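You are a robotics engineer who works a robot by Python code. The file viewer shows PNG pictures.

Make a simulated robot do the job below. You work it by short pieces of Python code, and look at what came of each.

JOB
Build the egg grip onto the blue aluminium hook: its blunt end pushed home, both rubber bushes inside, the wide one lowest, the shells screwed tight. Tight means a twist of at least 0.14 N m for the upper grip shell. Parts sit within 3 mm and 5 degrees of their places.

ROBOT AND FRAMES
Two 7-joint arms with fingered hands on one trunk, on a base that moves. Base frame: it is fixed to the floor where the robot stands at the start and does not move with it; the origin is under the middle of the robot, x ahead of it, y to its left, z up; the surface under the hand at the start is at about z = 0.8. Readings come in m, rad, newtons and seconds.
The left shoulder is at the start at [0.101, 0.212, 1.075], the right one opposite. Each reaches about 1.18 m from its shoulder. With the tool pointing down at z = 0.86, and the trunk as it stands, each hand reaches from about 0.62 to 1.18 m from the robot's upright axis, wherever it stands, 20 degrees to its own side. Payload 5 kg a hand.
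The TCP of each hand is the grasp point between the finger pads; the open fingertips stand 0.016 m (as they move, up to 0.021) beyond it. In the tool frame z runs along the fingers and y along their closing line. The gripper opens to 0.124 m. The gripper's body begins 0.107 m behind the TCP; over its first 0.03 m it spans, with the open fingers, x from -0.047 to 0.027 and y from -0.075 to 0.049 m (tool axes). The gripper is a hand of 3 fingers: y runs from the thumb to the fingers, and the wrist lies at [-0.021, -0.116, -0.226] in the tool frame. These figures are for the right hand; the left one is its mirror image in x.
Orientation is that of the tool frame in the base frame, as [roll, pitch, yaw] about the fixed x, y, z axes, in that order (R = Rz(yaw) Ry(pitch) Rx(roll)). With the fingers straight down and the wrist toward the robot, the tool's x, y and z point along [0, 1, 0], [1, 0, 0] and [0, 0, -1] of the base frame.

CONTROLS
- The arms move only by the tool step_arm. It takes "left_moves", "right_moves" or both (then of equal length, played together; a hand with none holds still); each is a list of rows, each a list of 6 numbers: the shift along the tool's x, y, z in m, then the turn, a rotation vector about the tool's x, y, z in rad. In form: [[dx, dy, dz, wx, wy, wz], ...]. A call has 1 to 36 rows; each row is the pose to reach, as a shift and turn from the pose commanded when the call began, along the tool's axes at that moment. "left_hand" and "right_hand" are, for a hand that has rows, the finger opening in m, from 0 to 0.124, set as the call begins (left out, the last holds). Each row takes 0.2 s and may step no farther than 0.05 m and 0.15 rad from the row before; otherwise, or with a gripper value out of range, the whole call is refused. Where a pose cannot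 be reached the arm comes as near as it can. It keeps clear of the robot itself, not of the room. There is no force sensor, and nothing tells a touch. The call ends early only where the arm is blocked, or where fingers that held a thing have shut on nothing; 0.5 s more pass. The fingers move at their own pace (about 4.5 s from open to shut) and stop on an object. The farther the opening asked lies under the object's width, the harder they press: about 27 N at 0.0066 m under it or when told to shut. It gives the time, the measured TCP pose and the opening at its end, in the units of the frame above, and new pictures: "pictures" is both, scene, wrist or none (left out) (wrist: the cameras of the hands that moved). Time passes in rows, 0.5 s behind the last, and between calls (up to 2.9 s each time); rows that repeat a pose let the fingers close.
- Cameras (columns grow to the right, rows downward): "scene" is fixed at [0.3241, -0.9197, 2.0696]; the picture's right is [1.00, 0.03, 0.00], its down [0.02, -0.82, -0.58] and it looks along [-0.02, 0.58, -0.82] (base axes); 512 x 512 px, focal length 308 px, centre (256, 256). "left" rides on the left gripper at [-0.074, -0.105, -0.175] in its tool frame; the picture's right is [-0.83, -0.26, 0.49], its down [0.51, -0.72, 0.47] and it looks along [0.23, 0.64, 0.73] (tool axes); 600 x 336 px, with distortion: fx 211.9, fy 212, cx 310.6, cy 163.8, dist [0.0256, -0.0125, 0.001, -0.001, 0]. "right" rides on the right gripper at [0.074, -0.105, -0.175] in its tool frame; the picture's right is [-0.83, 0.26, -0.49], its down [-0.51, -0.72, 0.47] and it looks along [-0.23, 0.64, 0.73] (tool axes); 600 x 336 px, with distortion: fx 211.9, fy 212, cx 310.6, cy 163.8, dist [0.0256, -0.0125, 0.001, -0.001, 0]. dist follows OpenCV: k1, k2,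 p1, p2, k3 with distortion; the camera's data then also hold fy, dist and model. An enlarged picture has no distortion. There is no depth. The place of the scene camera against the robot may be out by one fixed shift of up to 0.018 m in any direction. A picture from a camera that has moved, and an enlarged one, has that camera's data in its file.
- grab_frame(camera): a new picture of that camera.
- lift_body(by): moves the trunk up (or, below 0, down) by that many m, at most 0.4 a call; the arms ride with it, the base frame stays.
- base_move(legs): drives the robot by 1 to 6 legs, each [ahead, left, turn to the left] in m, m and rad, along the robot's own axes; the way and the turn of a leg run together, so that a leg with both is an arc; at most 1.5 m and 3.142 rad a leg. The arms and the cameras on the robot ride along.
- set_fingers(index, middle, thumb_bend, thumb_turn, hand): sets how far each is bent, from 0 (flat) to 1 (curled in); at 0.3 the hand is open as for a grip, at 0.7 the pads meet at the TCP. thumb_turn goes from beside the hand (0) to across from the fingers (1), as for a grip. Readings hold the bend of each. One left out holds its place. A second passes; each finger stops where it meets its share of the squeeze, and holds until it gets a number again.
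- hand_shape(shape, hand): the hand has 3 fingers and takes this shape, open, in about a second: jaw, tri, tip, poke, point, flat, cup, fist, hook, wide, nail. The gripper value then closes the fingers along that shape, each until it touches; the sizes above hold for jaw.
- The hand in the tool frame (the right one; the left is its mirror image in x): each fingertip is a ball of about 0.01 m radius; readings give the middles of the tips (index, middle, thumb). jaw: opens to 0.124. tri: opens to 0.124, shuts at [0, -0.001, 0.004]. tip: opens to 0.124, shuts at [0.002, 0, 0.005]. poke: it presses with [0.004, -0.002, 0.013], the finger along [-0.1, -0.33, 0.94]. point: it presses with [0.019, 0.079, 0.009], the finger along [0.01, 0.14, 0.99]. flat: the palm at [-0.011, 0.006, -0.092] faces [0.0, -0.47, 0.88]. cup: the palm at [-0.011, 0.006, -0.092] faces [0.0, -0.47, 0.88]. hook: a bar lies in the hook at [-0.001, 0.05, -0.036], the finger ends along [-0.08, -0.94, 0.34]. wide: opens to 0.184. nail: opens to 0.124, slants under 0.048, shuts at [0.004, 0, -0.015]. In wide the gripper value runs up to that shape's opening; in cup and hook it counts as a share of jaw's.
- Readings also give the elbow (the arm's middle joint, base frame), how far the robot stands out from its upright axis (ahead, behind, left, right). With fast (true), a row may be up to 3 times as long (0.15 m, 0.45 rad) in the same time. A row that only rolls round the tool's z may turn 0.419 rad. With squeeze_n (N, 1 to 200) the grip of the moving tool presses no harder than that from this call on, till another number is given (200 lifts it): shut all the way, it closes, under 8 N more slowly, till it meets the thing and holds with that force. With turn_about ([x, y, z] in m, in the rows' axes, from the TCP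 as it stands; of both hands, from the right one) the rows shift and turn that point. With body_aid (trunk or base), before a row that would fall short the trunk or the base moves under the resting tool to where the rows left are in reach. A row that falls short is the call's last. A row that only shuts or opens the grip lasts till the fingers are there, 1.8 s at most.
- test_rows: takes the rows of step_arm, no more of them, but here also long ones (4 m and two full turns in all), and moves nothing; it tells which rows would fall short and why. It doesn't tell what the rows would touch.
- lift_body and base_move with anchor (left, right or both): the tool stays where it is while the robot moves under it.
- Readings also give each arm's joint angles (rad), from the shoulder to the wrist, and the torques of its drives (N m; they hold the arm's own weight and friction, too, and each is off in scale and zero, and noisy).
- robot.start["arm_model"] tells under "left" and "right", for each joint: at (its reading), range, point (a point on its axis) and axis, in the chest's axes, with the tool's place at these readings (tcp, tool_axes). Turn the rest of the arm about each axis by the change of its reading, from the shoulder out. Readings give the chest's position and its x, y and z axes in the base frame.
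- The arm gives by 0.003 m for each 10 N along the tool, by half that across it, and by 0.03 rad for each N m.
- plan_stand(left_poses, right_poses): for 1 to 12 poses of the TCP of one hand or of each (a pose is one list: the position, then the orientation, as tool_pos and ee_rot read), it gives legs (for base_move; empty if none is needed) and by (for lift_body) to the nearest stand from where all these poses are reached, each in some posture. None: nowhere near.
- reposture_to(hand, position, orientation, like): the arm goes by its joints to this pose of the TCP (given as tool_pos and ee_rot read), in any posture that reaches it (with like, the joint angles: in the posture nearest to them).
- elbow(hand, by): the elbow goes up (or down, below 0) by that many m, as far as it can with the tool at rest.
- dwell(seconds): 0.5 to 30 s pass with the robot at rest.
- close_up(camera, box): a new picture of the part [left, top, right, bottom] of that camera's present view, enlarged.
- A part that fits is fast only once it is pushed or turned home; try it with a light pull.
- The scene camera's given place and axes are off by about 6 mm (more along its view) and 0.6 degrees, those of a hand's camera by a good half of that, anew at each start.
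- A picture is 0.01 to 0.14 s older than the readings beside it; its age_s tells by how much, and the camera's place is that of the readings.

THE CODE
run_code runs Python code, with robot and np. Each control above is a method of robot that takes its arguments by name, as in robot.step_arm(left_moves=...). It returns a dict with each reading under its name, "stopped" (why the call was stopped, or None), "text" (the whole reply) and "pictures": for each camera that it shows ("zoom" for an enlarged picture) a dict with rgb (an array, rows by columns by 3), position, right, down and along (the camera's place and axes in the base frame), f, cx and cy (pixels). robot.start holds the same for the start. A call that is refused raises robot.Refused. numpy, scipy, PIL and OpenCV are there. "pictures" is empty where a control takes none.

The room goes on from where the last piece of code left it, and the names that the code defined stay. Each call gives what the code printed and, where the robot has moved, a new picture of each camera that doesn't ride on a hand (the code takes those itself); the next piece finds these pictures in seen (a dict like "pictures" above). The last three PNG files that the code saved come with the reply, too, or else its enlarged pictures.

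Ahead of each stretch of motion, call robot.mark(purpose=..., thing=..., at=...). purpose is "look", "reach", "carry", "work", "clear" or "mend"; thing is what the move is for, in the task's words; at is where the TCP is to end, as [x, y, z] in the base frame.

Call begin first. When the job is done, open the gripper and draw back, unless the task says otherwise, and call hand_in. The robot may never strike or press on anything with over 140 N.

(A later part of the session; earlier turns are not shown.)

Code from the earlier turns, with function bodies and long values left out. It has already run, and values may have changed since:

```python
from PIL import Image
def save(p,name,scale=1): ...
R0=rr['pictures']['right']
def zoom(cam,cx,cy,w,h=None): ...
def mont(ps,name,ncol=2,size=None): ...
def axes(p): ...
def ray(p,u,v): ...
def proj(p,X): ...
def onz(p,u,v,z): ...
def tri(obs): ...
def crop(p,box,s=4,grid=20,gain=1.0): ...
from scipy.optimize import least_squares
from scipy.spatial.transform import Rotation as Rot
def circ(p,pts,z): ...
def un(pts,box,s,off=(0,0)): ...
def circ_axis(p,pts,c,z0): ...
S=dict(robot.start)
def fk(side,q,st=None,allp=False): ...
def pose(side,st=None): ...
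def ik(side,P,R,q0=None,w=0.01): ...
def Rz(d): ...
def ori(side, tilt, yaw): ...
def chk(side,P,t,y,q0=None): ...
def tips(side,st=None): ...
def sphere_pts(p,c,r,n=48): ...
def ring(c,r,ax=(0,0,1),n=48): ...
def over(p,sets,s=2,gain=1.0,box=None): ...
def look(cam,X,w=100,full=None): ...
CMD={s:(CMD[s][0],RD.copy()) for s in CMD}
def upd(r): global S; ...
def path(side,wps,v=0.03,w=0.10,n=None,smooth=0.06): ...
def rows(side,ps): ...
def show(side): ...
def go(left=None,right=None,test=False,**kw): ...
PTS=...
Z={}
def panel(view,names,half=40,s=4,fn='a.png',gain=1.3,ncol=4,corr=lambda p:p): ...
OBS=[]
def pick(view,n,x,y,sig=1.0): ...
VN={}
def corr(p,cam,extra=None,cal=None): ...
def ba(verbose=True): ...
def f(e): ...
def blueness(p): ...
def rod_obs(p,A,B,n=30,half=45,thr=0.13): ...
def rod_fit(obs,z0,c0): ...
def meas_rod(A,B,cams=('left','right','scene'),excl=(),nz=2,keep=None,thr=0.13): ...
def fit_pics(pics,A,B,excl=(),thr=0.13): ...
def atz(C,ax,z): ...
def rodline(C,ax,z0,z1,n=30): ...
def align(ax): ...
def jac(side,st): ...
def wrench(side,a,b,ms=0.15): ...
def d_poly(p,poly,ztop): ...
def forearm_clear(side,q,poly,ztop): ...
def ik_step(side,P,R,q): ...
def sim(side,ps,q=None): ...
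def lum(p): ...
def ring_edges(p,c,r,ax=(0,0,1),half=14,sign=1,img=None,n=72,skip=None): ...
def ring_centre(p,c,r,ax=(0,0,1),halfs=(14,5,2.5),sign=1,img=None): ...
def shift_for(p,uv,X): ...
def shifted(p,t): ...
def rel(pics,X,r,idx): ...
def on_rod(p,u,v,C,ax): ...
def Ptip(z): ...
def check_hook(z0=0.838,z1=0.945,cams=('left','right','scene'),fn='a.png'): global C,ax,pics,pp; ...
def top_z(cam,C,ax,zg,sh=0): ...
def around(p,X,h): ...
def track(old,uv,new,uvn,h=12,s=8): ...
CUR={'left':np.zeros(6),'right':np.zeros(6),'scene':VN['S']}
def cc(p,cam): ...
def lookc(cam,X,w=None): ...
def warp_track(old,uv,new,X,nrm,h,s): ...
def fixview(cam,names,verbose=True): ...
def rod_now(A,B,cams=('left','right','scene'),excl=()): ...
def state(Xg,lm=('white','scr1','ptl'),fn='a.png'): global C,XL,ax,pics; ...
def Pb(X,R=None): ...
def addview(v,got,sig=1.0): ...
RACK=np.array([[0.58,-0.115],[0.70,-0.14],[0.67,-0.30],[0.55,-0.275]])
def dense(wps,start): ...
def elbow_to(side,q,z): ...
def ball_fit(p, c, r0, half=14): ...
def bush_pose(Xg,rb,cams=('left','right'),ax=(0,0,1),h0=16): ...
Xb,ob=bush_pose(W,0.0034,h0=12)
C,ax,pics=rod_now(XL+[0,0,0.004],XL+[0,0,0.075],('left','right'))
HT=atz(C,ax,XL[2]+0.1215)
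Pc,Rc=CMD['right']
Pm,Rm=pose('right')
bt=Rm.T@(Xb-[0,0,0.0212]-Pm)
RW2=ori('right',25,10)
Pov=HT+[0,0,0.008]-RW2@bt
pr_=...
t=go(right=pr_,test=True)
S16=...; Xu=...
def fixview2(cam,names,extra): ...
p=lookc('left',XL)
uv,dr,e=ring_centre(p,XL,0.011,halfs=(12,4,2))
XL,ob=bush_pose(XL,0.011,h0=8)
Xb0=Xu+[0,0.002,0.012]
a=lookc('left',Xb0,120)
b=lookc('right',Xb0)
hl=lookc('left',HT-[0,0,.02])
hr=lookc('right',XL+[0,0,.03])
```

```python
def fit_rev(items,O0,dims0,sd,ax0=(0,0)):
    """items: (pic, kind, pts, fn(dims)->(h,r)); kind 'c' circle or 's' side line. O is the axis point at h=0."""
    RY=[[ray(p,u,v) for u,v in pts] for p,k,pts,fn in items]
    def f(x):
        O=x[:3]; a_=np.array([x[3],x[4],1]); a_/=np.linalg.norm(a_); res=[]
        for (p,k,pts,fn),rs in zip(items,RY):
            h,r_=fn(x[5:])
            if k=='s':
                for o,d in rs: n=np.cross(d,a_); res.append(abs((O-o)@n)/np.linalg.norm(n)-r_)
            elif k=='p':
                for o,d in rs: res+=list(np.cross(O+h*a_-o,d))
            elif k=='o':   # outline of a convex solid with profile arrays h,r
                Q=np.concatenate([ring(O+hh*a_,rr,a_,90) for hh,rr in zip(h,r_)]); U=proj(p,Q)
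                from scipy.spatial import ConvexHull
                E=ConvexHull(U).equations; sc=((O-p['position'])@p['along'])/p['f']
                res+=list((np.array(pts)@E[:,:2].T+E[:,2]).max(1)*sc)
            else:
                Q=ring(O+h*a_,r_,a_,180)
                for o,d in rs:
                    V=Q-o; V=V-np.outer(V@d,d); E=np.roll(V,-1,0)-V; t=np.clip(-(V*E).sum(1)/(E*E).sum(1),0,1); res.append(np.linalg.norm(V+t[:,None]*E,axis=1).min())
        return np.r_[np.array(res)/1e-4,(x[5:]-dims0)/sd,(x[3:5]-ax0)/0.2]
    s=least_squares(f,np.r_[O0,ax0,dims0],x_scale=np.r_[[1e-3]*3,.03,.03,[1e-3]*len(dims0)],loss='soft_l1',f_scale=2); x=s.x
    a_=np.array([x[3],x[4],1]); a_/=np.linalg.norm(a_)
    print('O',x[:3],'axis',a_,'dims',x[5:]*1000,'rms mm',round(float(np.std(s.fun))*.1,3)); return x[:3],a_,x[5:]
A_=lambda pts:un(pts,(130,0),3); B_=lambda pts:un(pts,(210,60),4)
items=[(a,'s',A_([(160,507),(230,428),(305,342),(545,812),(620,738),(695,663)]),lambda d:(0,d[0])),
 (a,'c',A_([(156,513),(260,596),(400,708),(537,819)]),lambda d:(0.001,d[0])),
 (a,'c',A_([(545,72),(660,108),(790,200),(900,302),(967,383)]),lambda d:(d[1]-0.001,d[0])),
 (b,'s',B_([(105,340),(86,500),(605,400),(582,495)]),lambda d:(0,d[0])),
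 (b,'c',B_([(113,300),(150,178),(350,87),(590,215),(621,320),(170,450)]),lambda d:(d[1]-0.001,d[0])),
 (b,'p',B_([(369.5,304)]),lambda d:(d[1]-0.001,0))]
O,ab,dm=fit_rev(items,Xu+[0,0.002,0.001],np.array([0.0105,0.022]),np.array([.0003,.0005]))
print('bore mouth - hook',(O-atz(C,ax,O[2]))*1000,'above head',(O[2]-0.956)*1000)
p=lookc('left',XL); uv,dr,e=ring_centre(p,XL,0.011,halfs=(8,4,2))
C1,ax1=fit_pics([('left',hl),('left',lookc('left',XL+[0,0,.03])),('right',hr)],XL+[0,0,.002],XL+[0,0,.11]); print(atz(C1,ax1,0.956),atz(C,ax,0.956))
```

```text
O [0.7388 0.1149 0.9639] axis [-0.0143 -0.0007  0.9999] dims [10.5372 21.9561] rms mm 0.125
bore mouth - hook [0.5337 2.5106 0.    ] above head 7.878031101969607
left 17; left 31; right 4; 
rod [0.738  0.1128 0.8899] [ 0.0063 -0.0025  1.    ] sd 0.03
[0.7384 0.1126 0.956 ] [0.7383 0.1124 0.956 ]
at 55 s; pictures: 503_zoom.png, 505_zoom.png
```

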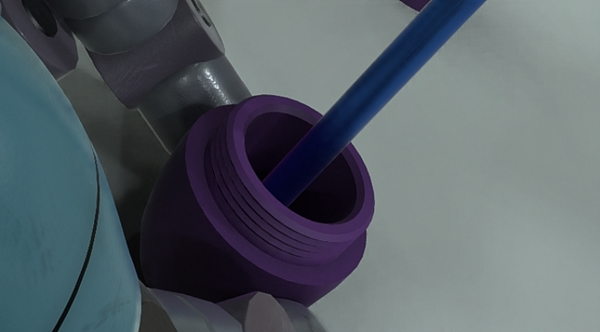

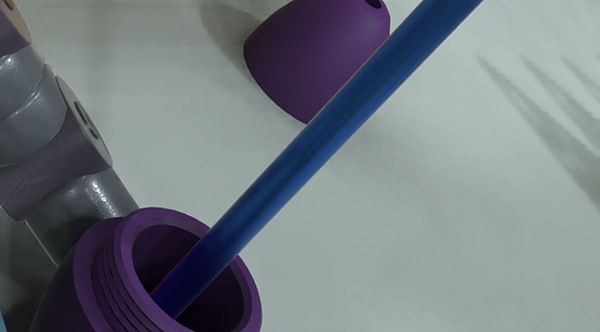

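```python
C,ax=C1,ax1
def rot_to(a_,b_):
    v=np.cross(a_,b_); s=np.linalg.norm(v); return Rot.from_rotvec(v/max(s,1e-12)*np.arcsin(s)).as_matrix()
Pc,Rc=CMD['right']; ot=Rc.T@(O-Pc); RB=rot_to(ab,ax)@Rc
def PO(z): return atz(C,ax,z)-RB@ot
pr_=[(PO(z),RB) for z in(0.962,0.959,0.956,0.952,0.947,0.941,0.934,0.928,0.925)]
robot.mark(purpose='carry',thing='wide rubber bush',at=PO(0.826).tolist())
r=go(right=pr_,pictures='wrist'); S17=dict(S); print(wrench('right',S16,S17))
save(robot.grab_frame(camera='left')['pictures']['left'],'b.png',2)
a=lookc('left',atz(C,ax,0.94),120); b=lookc('right',atz(C,ax,0.945)); hl=lookc('left',atz(C,ax,0.86)); hr=lookc('right',XL)
sets=[rodline(C,ax,0.836,0.956,13),ring(XL,.011,n=20)]
mont([over(p,sets,1) for p in(a,b,hl,hr)],'a.png')
```

```text
right pos [0.7378 0.1088 0.9434] err mm [-0.2  0.3 -0.4] rot err [-0.0012 -0.0025 -0.001 ] gap 0.0197 
  tips [[0.0023, 0.0178, 0.0046], [-0.014, -0.0035, -0.0714], [-0.0001, -0.0188, 0.0025]] bend [0.64, 1.0, 0.64, 1.0] 
  q [2.44, 0.579, -1.702, 1.934, -1.923, 0.93, -1.632] tau [35.84, -1.19, 14.23, -1.02, -0.5, -0.86, 0.11] elbow [0.51, -0.4442, 1.1656] chest [0.0856, 0.0009, 1.0875]
t 57.4 rows 9
(array([ 1.51,  0.17, -0.74,  0.12,  0.1 ,  0.08]), array([0.72, 0.82, 0.72, 0.13, 0.12, 0.11]))
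a.png [(600, 332), (600, 332), (600, 332), (600, 332)]
at 57 s; pictures: scene, b.png, a.png
```

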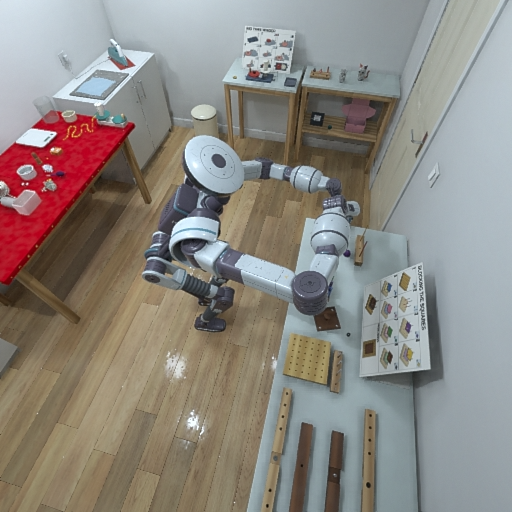

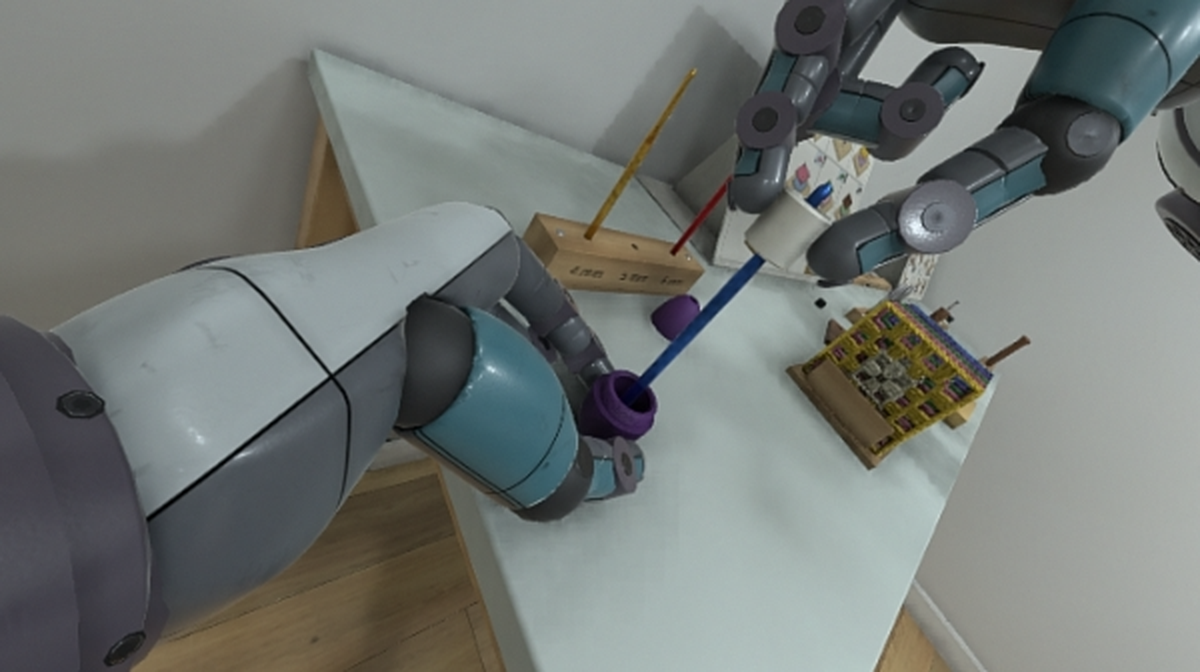

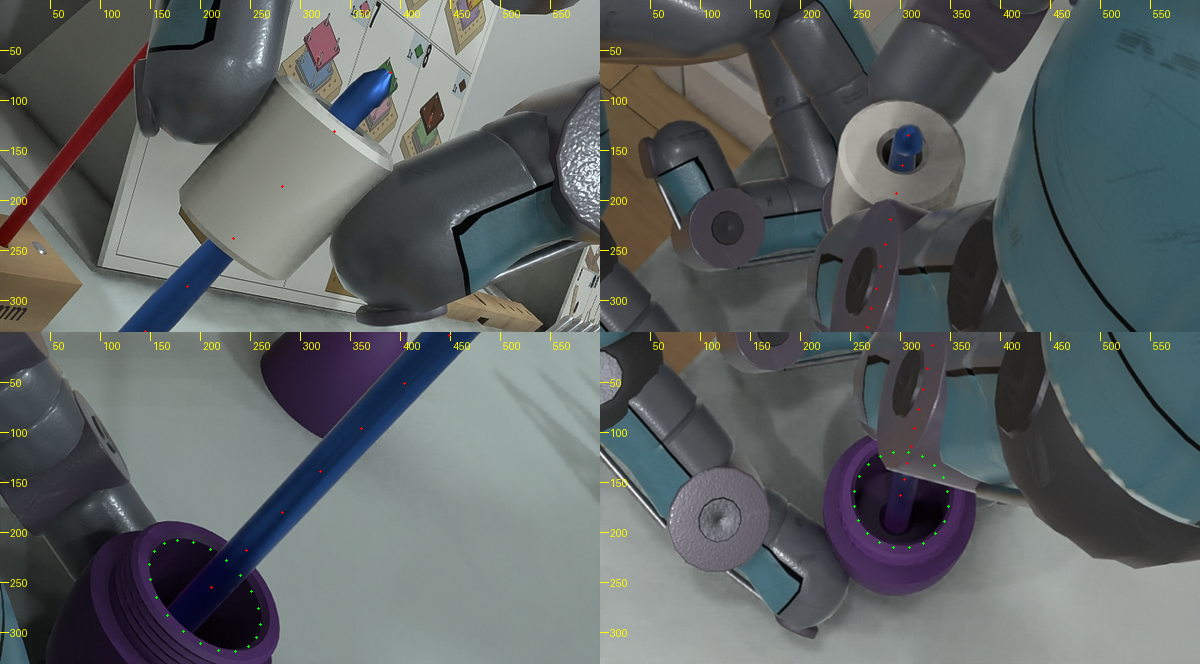

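```python
pr_=[(PO(z),RB) for z in(0.920,0.908,0.892,0.876,0.861,0.849,0.841,0.836,0.832,0.829,0.828)]
t=go(right=pr_,test=True)
if 'every row is in reach' in t:
    r=go(right=pr_,pictures='wrist'); S18=dict(S); print(wrench('right',S17,S18),wrench('left',S17,S18))
    save(robot.grab_frame(camera='left')['pictures']['left'],'b.png',2)
    a=lookc('left',atz(C,ax,0.94),120); b=lookc('right',atz(C,ax,0.945)); hl=lookc('left',atz(C,ax,0.84)); hr=lookc('right',XL)
    mont([over(p,sets,1) for p in(a,b,hl,hr)],'a.png')
```

```text
every row is in reach
right fingertips at the last pose, as now bent (base frame): [[0.755, 0.116, 0.843], [0.744, 0.067, 0.906], [0.719, 0.107, 0.845]]
right pos [0.7386 0.1096 0.8463] err mm [ 1.3  0.9 -0.5] rot err [-0.0009 -0.0043 -0.0019] gap 0.0197 
  tips [[0.0023, 0.0178, 0.0046], [-0.014, -0.0035, -0.0714], [-0.0001, -0.0188, 0.0025]] bend [0.64, 1.0, 0.64, 1.0] 
  q [2.321, 0.576, -1.77, 1.944, -2.115, 0.866, -1.548] tau [35.41, -0.44, 13.75, 0.17, -0.62, -0.83, 0.24] elbow [0.5192, -0.4421, 1.115] chest [0.0848, -0.0002, 1.0868]
t 59.9 rows 11
(array([ 1.02,  0.59,  0.09, -0.08,  0.16,  0.08]), array([0.74, 0.86, 0.78, 0.13, 0.12, 0.11])) (array([-0.08,  0.01,  0.4 ,  0.01, -0.01,  0.  ]), array([0.66, 0.75, 0.52, 0.13, 0.09, 0.14]))
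a.png [(600, 332), (600, 332), (600, 332), (600, 332)]
at 60 s; pictures: scene, b.png, a.png
```

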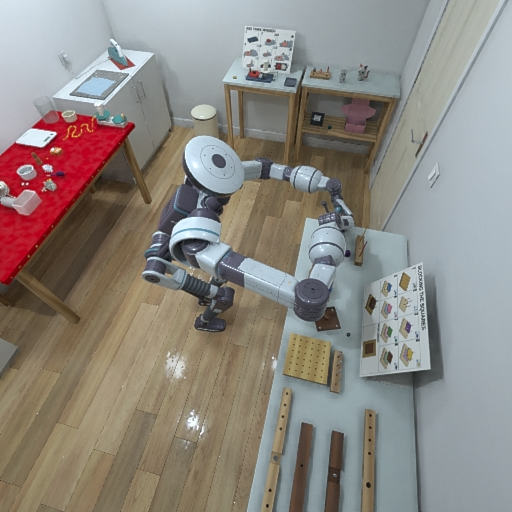

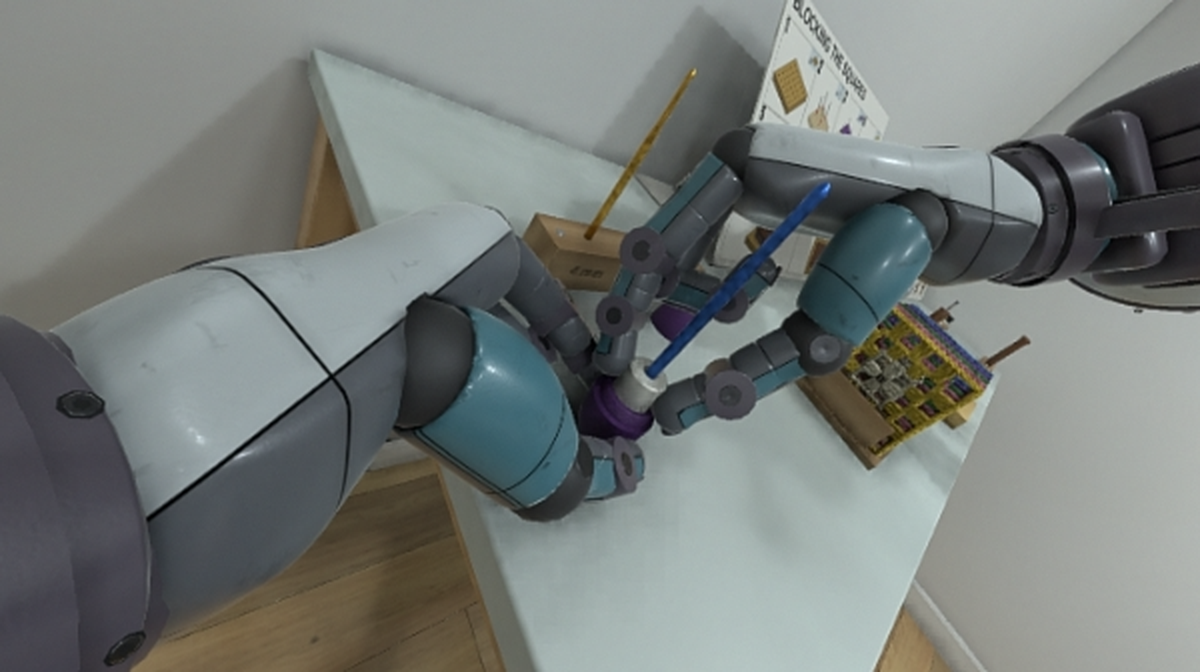

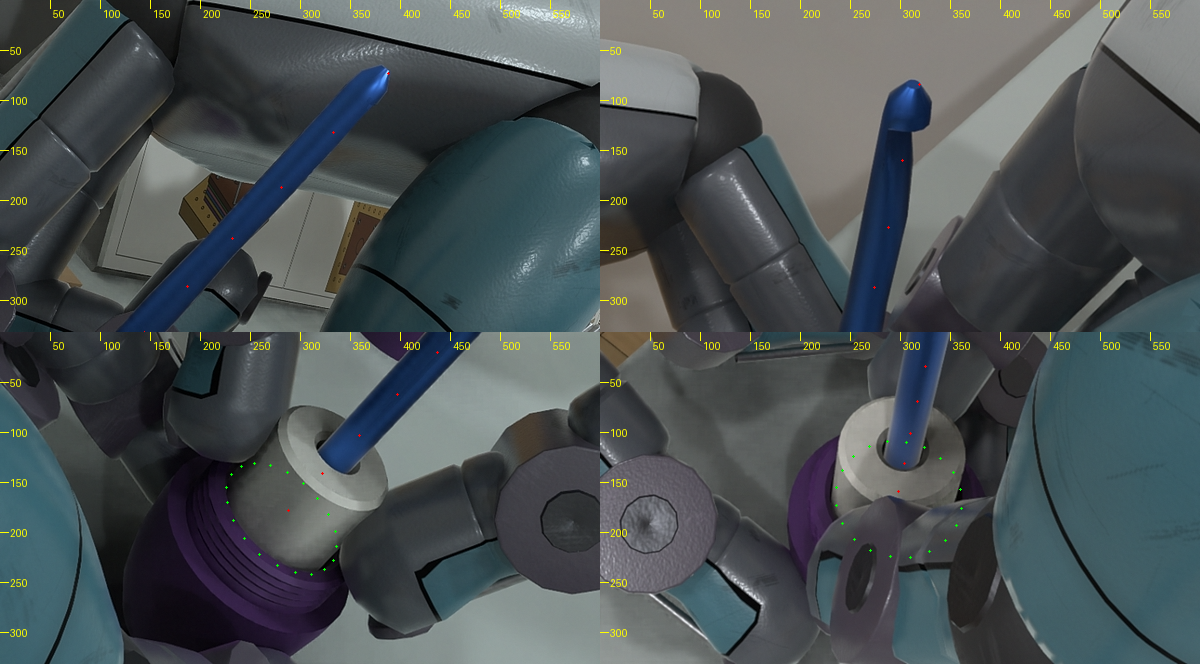

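```python
Pc,Rc=CMD['right']
robot.mark(purpose='clear',thing='wide rubber bush',at=(Pc+[0,0,0.008]).tolist())
r=go(right=[(Pc,Rc),(Pc,Rc),(Pc+[0,0,0.003],Rc),(Pc+[0,0,0.008],Rc)],right_hand=0.028); S19=dict(S)
hl=lookc('left',atz(C,ax,0.835)); hr=lookc('right',XL)
sets=[ring(XL,.011,n=20),ring(XL+[0,0,.003],.0105,n=20)]
mont([over(p,sets,2,1.3,(140,20,460,320)) for p in(hl,hr)],'a.png')
```

```text
right pos [0.738  0.1093 0.8545] err mm [ 0.7  0.6 -0.3] rot err [-0.0009 -0.0043 -0.0019] gap 0.0292 
  tips [[0.0027, 0.0242, 0.0048], [-0.0127, -0.0048, -0.0566], [-0.0005, -0.0244, 0.0029]] bend [0.6, 0.93, 0.61, 1.0] 
  q [2.33, 0.576, -1.763, 1.948, -2.103, 0.871, -1.553] tau [35.85, -1.81, 14.21, -0.66, -0.48, -0.8, 0.13] elbow [0.5192, -0.4431, 1.1181] chest [0.0848, -0.0002, 1.0868]
t 62.0 rows 4
a.png [(640, 600), (640, 600)]
at 62 s; pictures: scene, a.png
```

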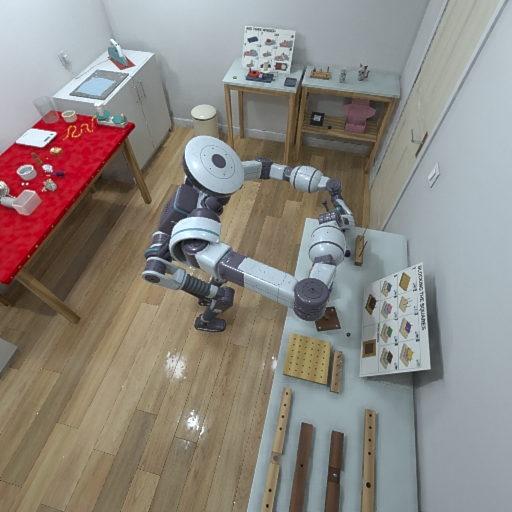

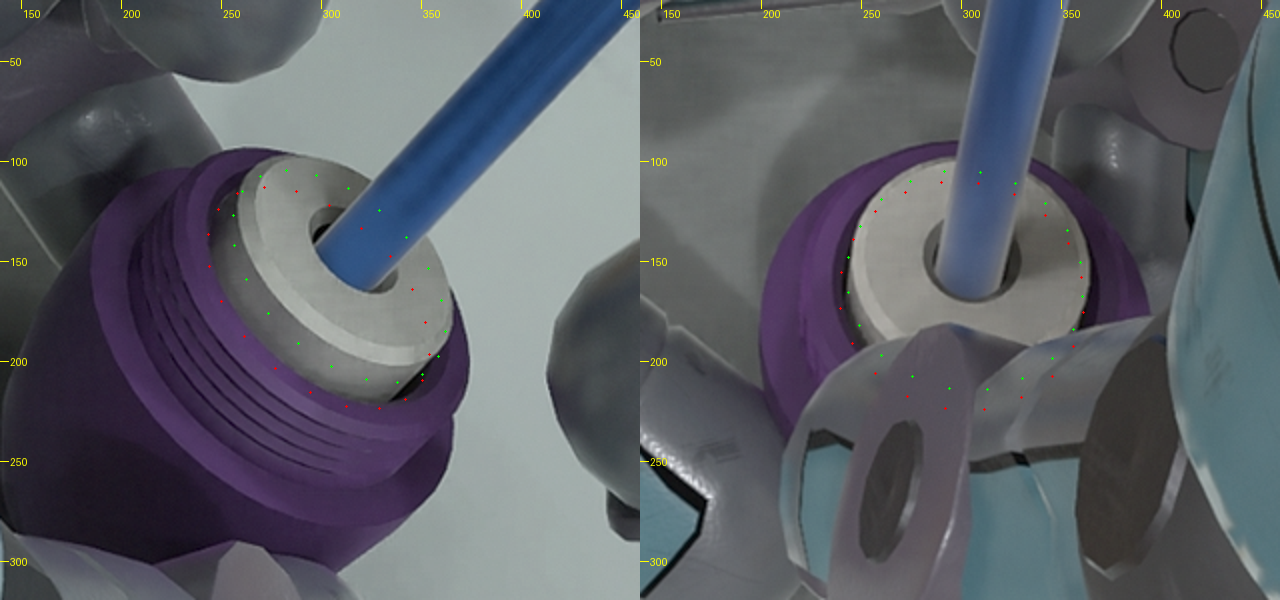

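```python
p=corr(Z['L3','low'],'left',VN['L3']); L_=lambda pts:un(pts,(200,70),3)
items=[(p,'c',L_([(135,255),(170,150),(260,110),(360,155),(425,290),(390,385),(300,430),(200,380)]),lambda d:(0,d[0])),
(p,'c',L_([(145,217),(205,230),(265,280),(296,345),(297,420)]),lambda d:(-d[1],d[0]))]
for v in('R0','R3','L0'):
    o=[k for k in OBS if k[0]==v and k[3]=='low'][0]; items.append((corr(o[2],o[1],VN[v]),'p',[o[4:6]],lambda d:(0,0)))
def fit_upright(items,O0,d0,sd):
    def f(x):
        res=[]
        for p,k,pts,fn in items:
            h,r_=fn(x[3:])
            for u,v in pts:
                if k=='p': o,d=ray(p,u,v); res+=list(np.cross(x[:3]+[0,0,h]-o,d))
                else: res.append(np.linalg.norm(onz(p,u,v,x[2]+h)[:2]-x[:2])-r_)
        return np.r_[np.array(res)/1e-4,(x[3:]-d0)/sd]
    s=least_squares(f,np.r_[O0,d0],x_scale=1e-3); print(s.x[:3],s.x[3:]*1000,np.std(s.fun)*.1)
fit_upright(items,PTS['low'],np.array([.011,.017]),np.array([.001,.01]))
A_=lambda pts:un(pts,(140,20),2); B_=lambda pts:un(pts,(140,20),2,(640,0))
items=[(hl,'c',A_([(238,212),(250,265),(290,318),(345,355),(400,367),(448,335),(270,157)]),lambda d:(d[0],0.0105)),
(hl,'c',A_([(208,245),(216,292),(250,345),(310,390),(375,405),(420,380),(225,200)]),lambda d:(0,d[1])),
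(hr,'c',B_([(848,270),(870,195),(930,157),(1060,185),(1090,260),(1080,320),(870,345)]),lambda d:(d[0],0.0105))]
O,ab,dm=fit_rev(items,XL,np.array([.004,.0111]),np.array([.01,.0002]))
```

```text
[0.984  0.046  0.8325] [10.9447 17.0204] 0.2028406013544514
O [0.738  0.1124 0.8346] axis [-0.0196  0.0853  0.9962] dims [ 4.6798 10.9773] rms mm 0.255
at 62 s; pictures: none, as the robot has not moved
```

```python
def ring_on_axis(p,pts,C,ax,z0,r0,free_r=True):
    def f(x):
        c=atz(C,ax,x[0]); res=[]
        for u,v in pts:
            o,d=ray(p,u,v); X=o+d*((c-o)@ax)/(d@ax); res.append(np.linalg.norm(X-c)-x[1])
        return np.r_[np.array(res)/1e-4,(x[1]-r0)/(0.002 if free_r else 1e-5)]
    s=least_squares(f,[z0,r0],x_scale=1e-3); return np.round(s.x,4),round(float(np.std(s.fun))*.1,2)
print('bush shoulder',ring_on_axis(hl,items[0][2],C,ax,0.838,0.0105))
print('rim ring',ring_on_axis(hl,items[1][2],C,ax,0.833,0.011))
print('shell shoulder',ring_on_axis(hl,A_([(91,265),(110,360),(165,445),(250,505),(340,527),(120,185)]),C,ax,0.827,0.018))
print('neck top',ring_on_axis(hl,A_([(175,235),(182,300),(230,375),(300,425),(380,441),(468,360),(245,148)]),C,ax,0.835,0.0138))
Image.fromarray(crop(hl,(200,80,390,260),5,20,2.0)).save('a.png')
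```

```text
bush shoulder (array([0.8386, 0.0106]), 0.35)
rim ring (array([0.8341, 0.0109]), 0.11)
shell shoulder (array([0.8274, 0.0182]), 0.34)
neck top (array([0.8343, 0.0148]), 0.48)
at 62 s; pictures: a.png
```

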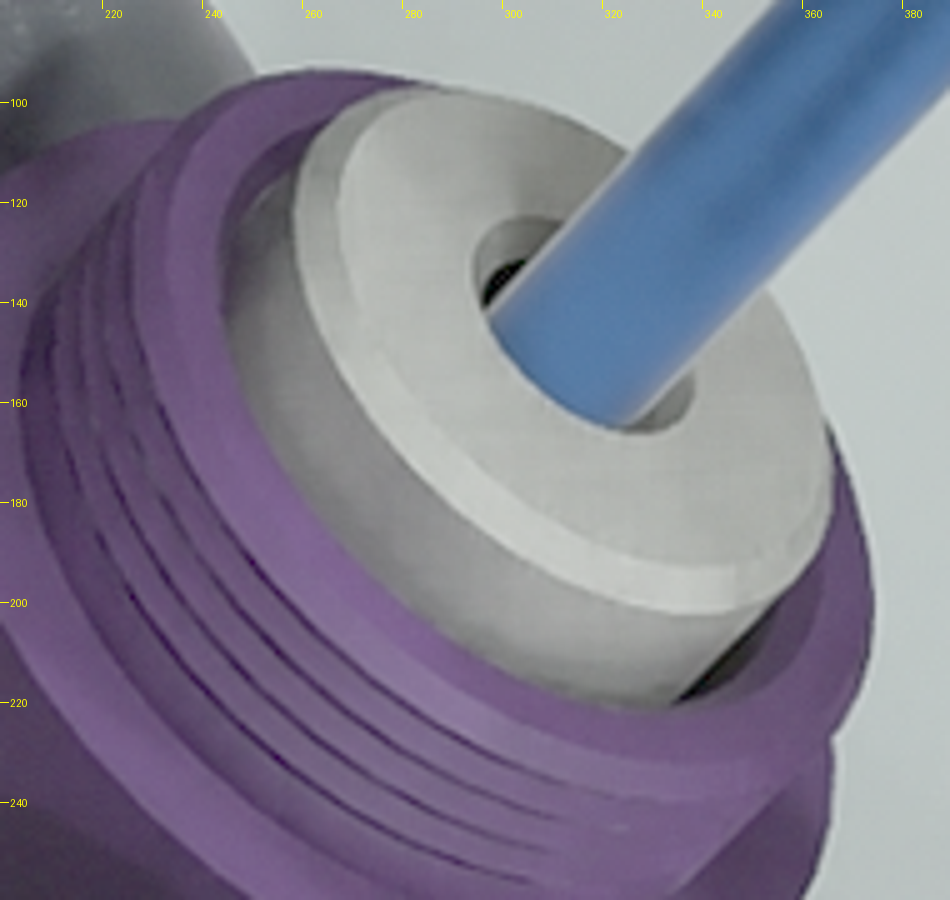

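```python
B=PTS['blk']
sp=lookc('scene',[0.69,-0.56,0.84]); save(sp,'a.png',2)
p0=corr(R0,'right',VN['R0'])
base=onz(p0,679/2,571/2,0.825); print('pin base',base,'top',on_rod(p0,725/2,569/2,base,np.array([0,0,1.])))
base=onz(p0,757/2,637/2,0.825); print('pin base',base,'top',on_rod(p0,815/2,641/2,base,np.array([0,0,1.])))
RK=ori('right',25,0); PIN=np.array([0.001,0,0.0037]); PK=np.r_[B[:2],0.8102]-RK@PIN
Pc,Rc=CMD['right']
pr_=path('right',[(Pc+[0.006,-0.04,0.025],Rc),([0.72,-0.05,0.975],RK),([0.72,-0.33,0.975],RK),(PK+[0,0.005,0.07],RK),(PK+[0,0,0.03],RK)],v=0.036,smooth=0.04)
o=sim('right',pr_); print(len(pr_),min(forearm_clear('right',k[0],RACK,0.91) for k in o),o[-1][0],o[-1][2][5]); go(right=pr_,test=True)
```

```text
pin base [ 0.6673 -0.5499  0.825 ] top [ 0.6673 -0.5499  0.8907]
pin base [ 0.6438 -0.6518  0.825 ] top [ 0.6438 -0.6518  0.8942]
25 0.09275795545701054 [ 2.3761  1.4654 -1.8263  1.8245 -1.4175  0.7284 -2.7139] [ 0.6105 -0.564   1.0385]
every row is in reach
right fingertips at the last pose, as now bent (base frame): [[0.751, -0.445, 0.84], [0.722, -0.484, 0.89], [0.703, -0.449, 0.84]]
at 62 s; pictures: scene, a.png
```

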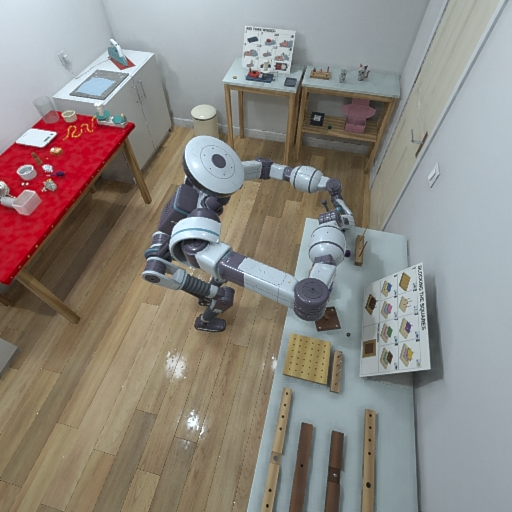

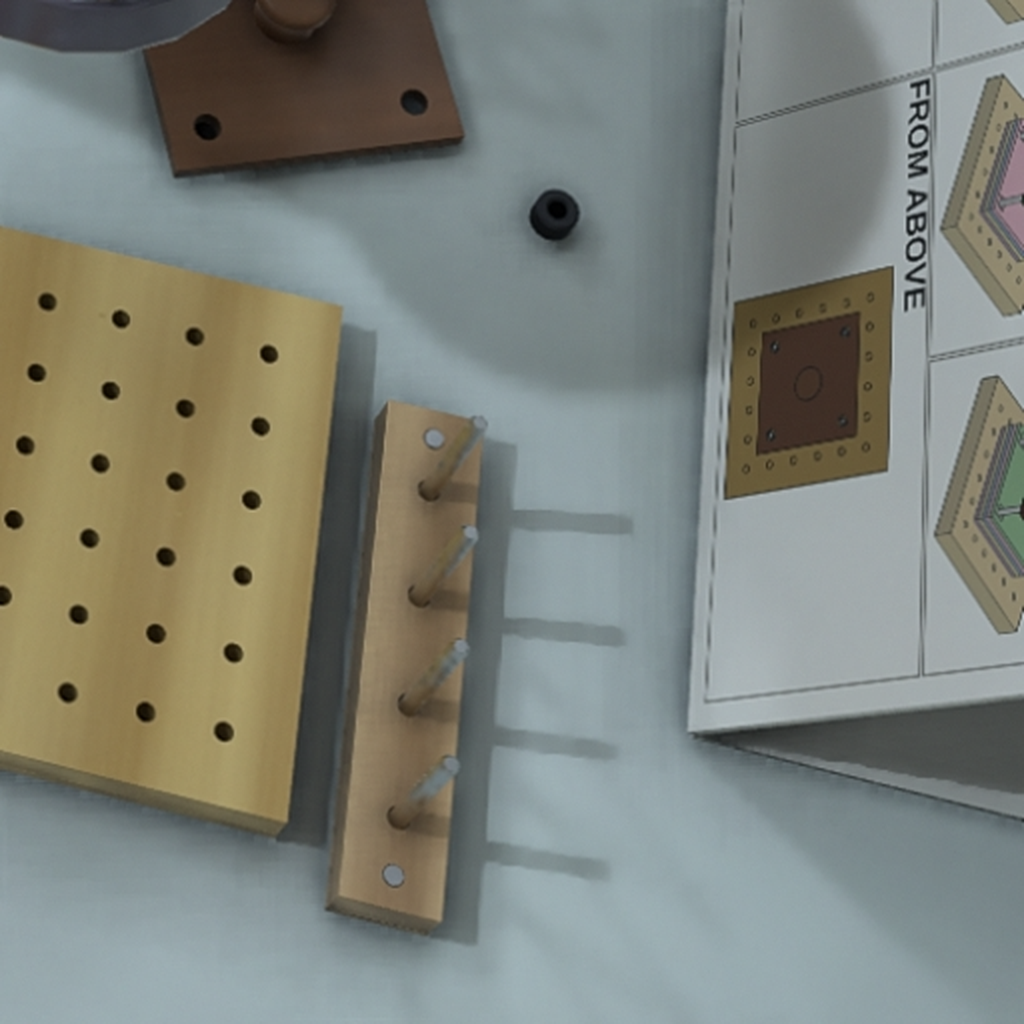

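```python
RK=ori('right',23,-12); PK=np.r_[B[:2],0.8102]-RK@PIN
print('pin in tool',RK.T@(np.array([0.6673,-0.55,0.892])-PK),'plate corner',RK.T@(onz(sp,463/2,137/2,0.807)-PK))
pr_=path('right',[(Pc+[0.006,-0.04,0.025],Rc),([0.72,-0.05,0.975],ori('right',24,4)),([0.72,-0.33,0.975],RK),(PK+[0,0.005,0.07],RK),(PK+[0,0,0.022],RK)],v=0.036,smooth=0.04)
robot.mark(purpose='reach',thing='narrow rubber bush',at=PK.tolist())
r=go(right=pr_,right_hand=0.026,pictures='wrist'); S20=dict(S); CUR['right']=np.zeros(6)
save(r['pictures']['right'],'b.png',2)
TR=tips('right'); a=lookc('right',B); b=lookc('scene',B); c=lookc('left',B+[0,0,.015]); d=lookc('left',XL)
mont([over(p,[ring(B,.0033,n=12),ring(B,.0077,n=20),sphere_pts(p,TR[0],.0085,24),sphere_pts(p,TR[2],.01,24)],2,1.5,around(p,B,130)) for p in(a,b,c)]+[d],'a.png')
```

```text
pin in tool [-0.0712 -0.0363 -0.1158] plate corner [ 0.019  -0.0327  0.0148]
right pos [ 0.7253 -0.4493  0.8362] err mm [-0.5 -0.2  1. ] rot err [-0.0027 -0.0009  0.002 ] gap 0.0242 
  tips [[0.001, 0.0222, 0.0054], [-0.0128, -0.0048, -0.0572], [0.0, -0.0241, 0.0042]] bend [0.6, 0.93, 0.62, 1.0] 
  q [2.349, 1.485, -1.803, 1.927, -1.768, 0.747, -2.272] tau [19.82, -7.19, 14.81, 1.67, -0.02, -1.2, 0.19] elbow [0.1796, -0.6834, 1.0808] chest [0.0849, -0.0003, 1.0867]
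t 67.3 rows 25
a.png [(520, 520), (520, 520), (520, 520), (600, 332)]
at 67 s; pictures: scene, b.png, a.png
```

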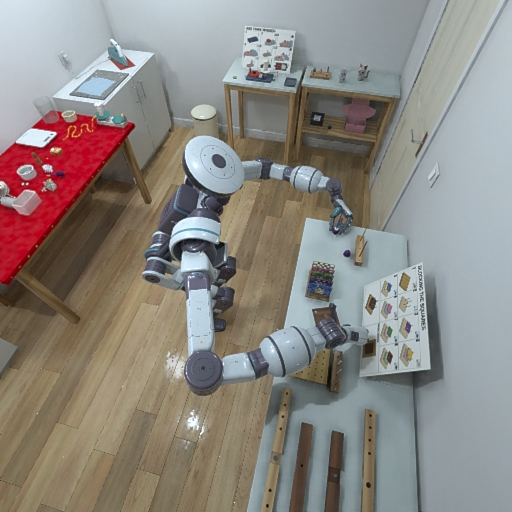

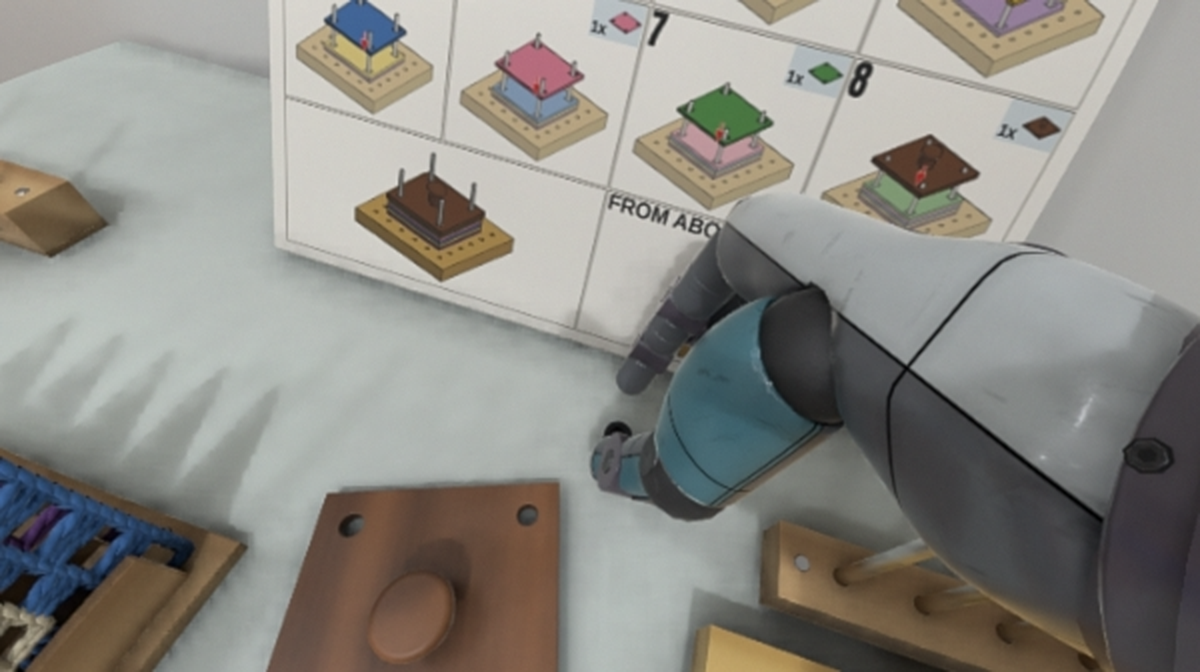

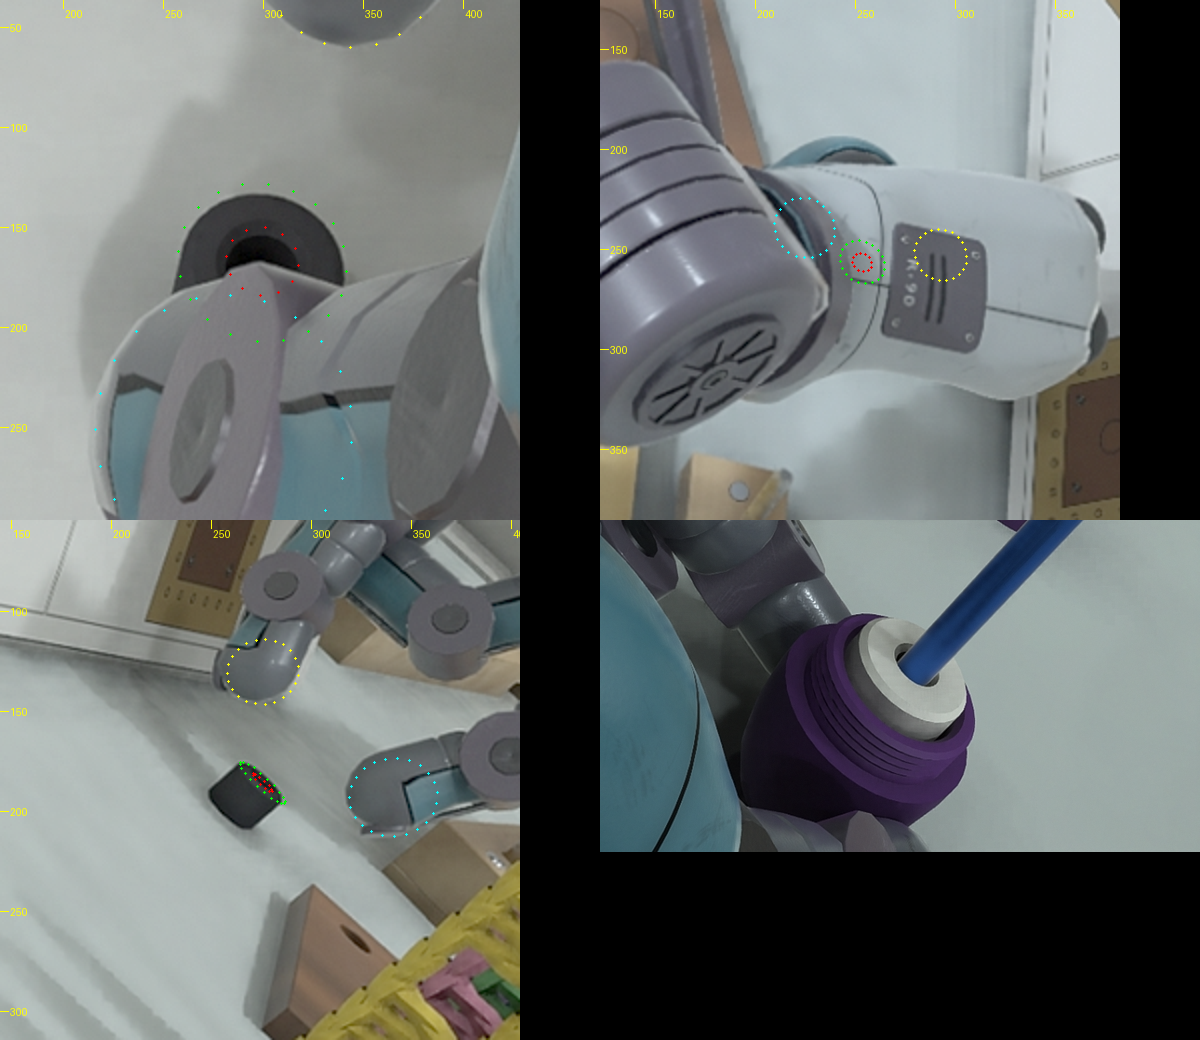

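```python
Pg=PK+[-0.0003,0.0003,-0.0003]
r=go(right=path('right',[(Pg,RK)],n=4)); S21=dict(S); print(wrench('right',S20,S21),tips('right'))
c0=lookc('left',B); a0=lookc('right',B)
uv,dr,e=ring_centre(a0,B,0.0033,halfs=(12,4,2)); Xk=onz(a0,*uv,B[2]); P,R=pose('right'); TR=tips('right'); off=Rz(12)@(Xk-(TR[0]+TR[2])/2); print('bush - pinch',off*1000,dr,e)
if abs(off[1])<0.0018 and off[2]>0.0003:
    r=go(right=[(Pg,RK)],right_hand=0.0,squeeze_n=5)
    robot.mark(purpose='carry',thing='narrow rubber bush',at=(HT+[0,0,0.02]).tolist())
    r=go(right=[(Pg+[0,0,z],RK) for z in(.004,.011,.019)])
a=lookc('right',B+[0,0,.019]); c=lookc('left',B+[0,0,.015])
mont([crop(p,(170,36,430,296),2,20,1.5) for p in(a0,c0,a,c)],'a.png')
```

```text
right pos [ 0.7279 -0.4498  0.8173] err mm [ 2.4 -1.   4.4] rot err [-0.0035  0.0002  0.0024] gap 0.0244 
  tips [[0.001, 0.0222, 0.0054], [-0.0128, -0.0048, -0.0572], [-0.0001, -0.0236, 0.0026]] bend [0.6, 0.93, 0.62, 1.0] 
  q [2.391, 1.477, -1.892, 1.918, -1.787, 0.703, -2.26] tau [16.69, -9.72, 11.27, 0.9, 0.26, -0.56, -0.09] elbow [0.1801, -0.6862, 1.0788] chest [0.0855, 0.0006, 1.087]
t 68.6 rows 4
(array([-2.61, -1.58,  6.79, -0.06, -0.2 , -0.13]), array([1.01, 0.56, 0.86, 0.11, 0.13, 0.11])) [[ 0.7502 -0.4514  0.8127]
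 [ 0.7162 -0.4821  0.8651]
 [ 0.705  -0.4441  0.8149]]
bush - pinch [-1.4671  0.6006 -1.721 ] 0.04267108110667652 0.06795422894373021
a.png [(520, 520), (520, 520), (520, 520), (520, 520)]
at 69 s; pictures: scene, a.png
```

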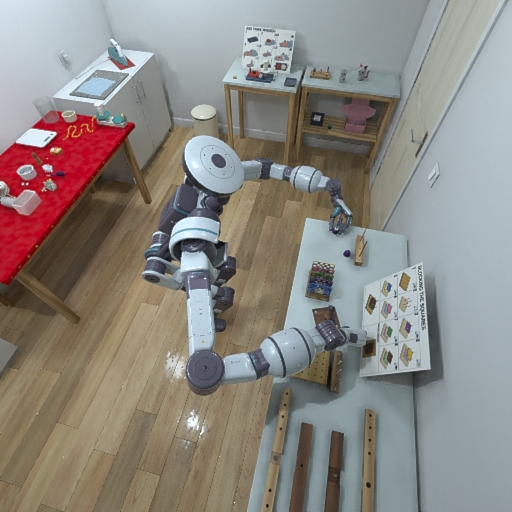

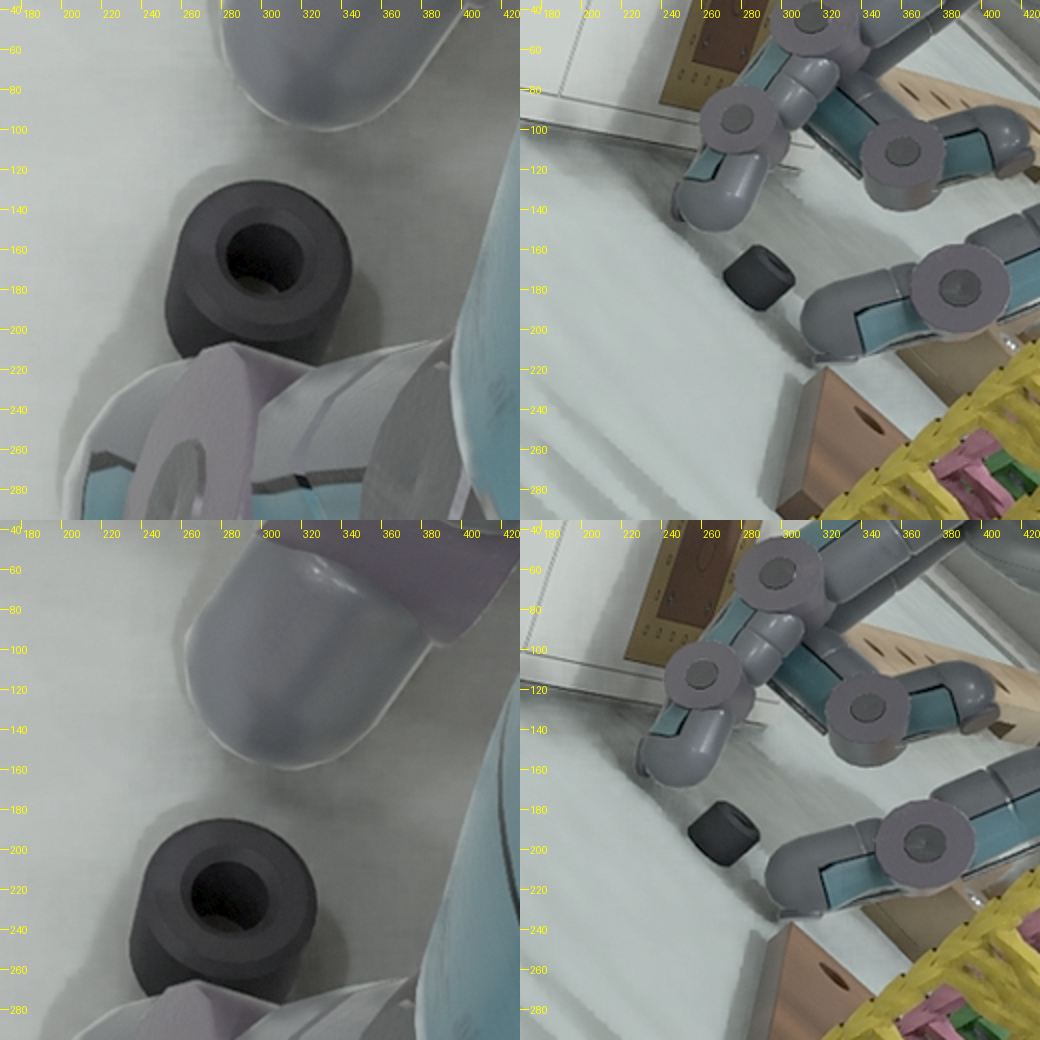

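```python
Pg2=Pg+[0.0005,0.0003,0.0035]
r=go(right=[(Pg2,RK)]*5,right_hand=0.0,squeeze_n=5); S22=dict(S); print(wrench('right',S20,S22),tips('right'))
c0=lookc('left',B); a0=lookc('right',B)
mont([crop(p,(170,36,430,296),2,20,1.5) for p in(a0,c0)],'a.png')
```

```text
right pos [ 0.7255 -0.4484  0.8171] err mm [-0.5  0.1  0.7] rot err [-0.0037 -0.0007  0.002 ] gap 0.0078 
  tips [[0.0035, 0.0114, 0.0047], [-0.0132, -0.0055, -0.0615], [0.001, -0.017, 0.0047]] bend [0.67, 0.95, 0.66, 1.0] 
  q [2.391, 1.477, -1.89, 1.923, -1.792, 0.705, -2.255] tau [18.13, -6.89, 13.48, 0.89, -0.18, -0.88, 0.08] elbow [0.1801, -0.6862, 1.0788] chest [0.0859, 0.0005, 1.0869]
t 70.1 rows 5
(array([-0.97,  0.67,  2.77, -0.03,  0.  , -0.03]), array([1.01, 0.56, 0.86, 0.11, 0.13, 0.11])) [[ 0.7377 -0.4458  0.8141]
 [ 0.7126 -0.4825  0.8687]
 [ 0.7094 -0.4422  0.8131]]
a.png [(520, 520), (520, 520)]
at 70 s; pictures: scene, a.png
```

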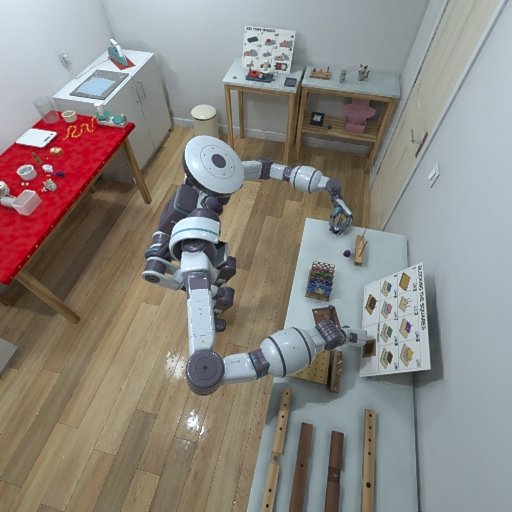

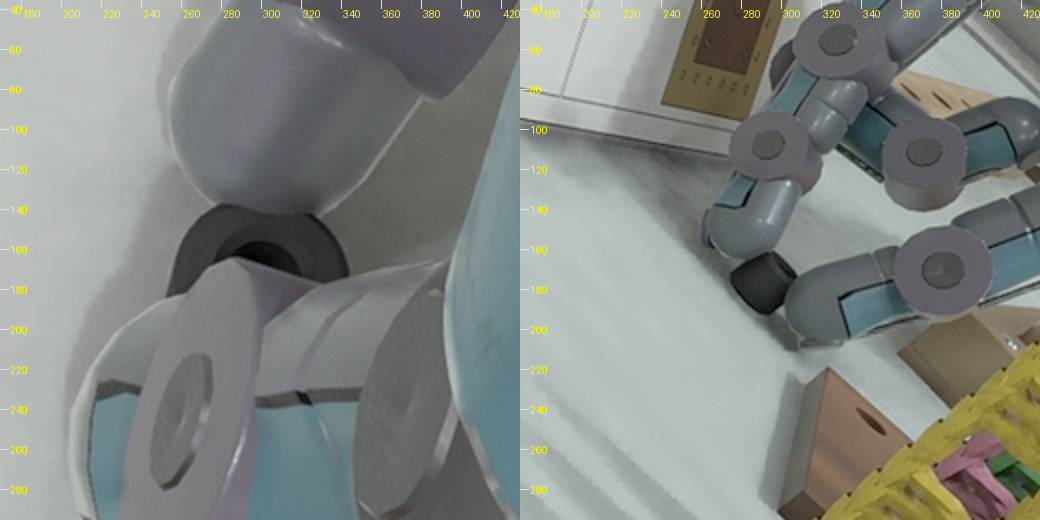

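```python
robot.mark(purpose='carry',thing='narrow rubber bush',at=(HT+[0,0,0.02]).tolist())
r=go(right=[(Pg2+[0,0,z],RK) for z in(.003,.008,.015)]); S23=dict(S)
a=lookc('right',B+[0,0,.014]); c=lookc('left',B+[0,0,.014])
mont([crop(a,(210,76,390,256),3,20,1.5),crop(c,(250,116,350,216),6,20,1.5)],'a.png')
```

```text
right pos [ 0.7258 -0.4475  0.8321] err mm [-0.2  1.   0.7] rot err [-0.0037 -0.0007  0.002 ] gap 0.0001 
  tips [[0.0031, 0.0067, 0.0053], [-0.0116, -0.0042, -0.0567], [0.0005, -0.0102, 0.0037]] bend [0.67, 0.93, 0.7, 1.0] 
  q [2.402, 1.482, -1.869, 1.929, -1.775, 0.733, -2.264] tau [19.19, -9.64, 13.6, 0.26, 0.11, -1.22, 0.15] elbow [0.1787, -0.6873, 1.078] chest [0.0842, -0.0003, 1.0873]
t 71.4 rows 3
STOPPED stopped in row 3 (right hand): the held thing left the tool; the commanded pose is now the measured one clock: 71.4
left_tool_pos: [0.7378, 0.1164, 0.8152]
left_ee_rot: [-3.137, 1.133, 1.055]
left_finger_gap: 0.0294
left_shape: tip
left_bend: [0.58, 0.99, 0.61, 1.0]
left_fingertips: [[-0.0011, 0.0273, 0.0066], [0.0129, -0.0045, -0.0679], [-0.0014, -0.0238, 0.0034]]
left_joint angles: [1.4, 0.855, -0.778, 1.63, 2.115, -0.976, 0.155]
left_joint torques: [37.41, 15.56, 16.78, 8.53, 1.64, 0.36, -0.17]
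left_elbow: [0.348, 0.5546, 0.8482]
right_tool_pos: [0.7258, -0.4475, 0.8321]
right_ee_rot: [3.14, -0.398, 1.364]
right_finger_gap: 0.0001
right_shape: tip
right_bend: [0.67, 0.93, 0.7, 1.0]
right_fingertips: [[0.0031, 0.0067, 0.0053], [-0.0116, -0.0042, -0.0567], [0.0005, -0.0102, 0.0037]]
right_joint angles: [2.402, 1.482, -1.869, 1.929, -1.775, 0.733, -2.264]
right_joint torques: [19.19, -9.64, 13.6, 0.26, 0.11, -1.22, 0.15]
right_elbow: [0.1787, -0.6873, 1.078]
right joints allow a turn about the tool's z of: [5.76, -0.349]
trunk travel left (down, up): [-0.264, 0.3]
robot x, y, heading: [0.0008, -0.0003, 0.002]
stands out: [0.839, 0.299, 0.652, 0.763]
chest position: [0.0842, -0.0003, 1.0873]
chest axes: [[0.8017, 0.0, -0.5978], [0.0, 1.0, 0.0], [0.5978, 0.0, 0.8017]]
stopped in row 3 (right hand): the held thing left the tool; the commanded pose is now the measured one
a.png [(540, 540), (600, 600)]
at 72 s; pictures: scene, a.png
```

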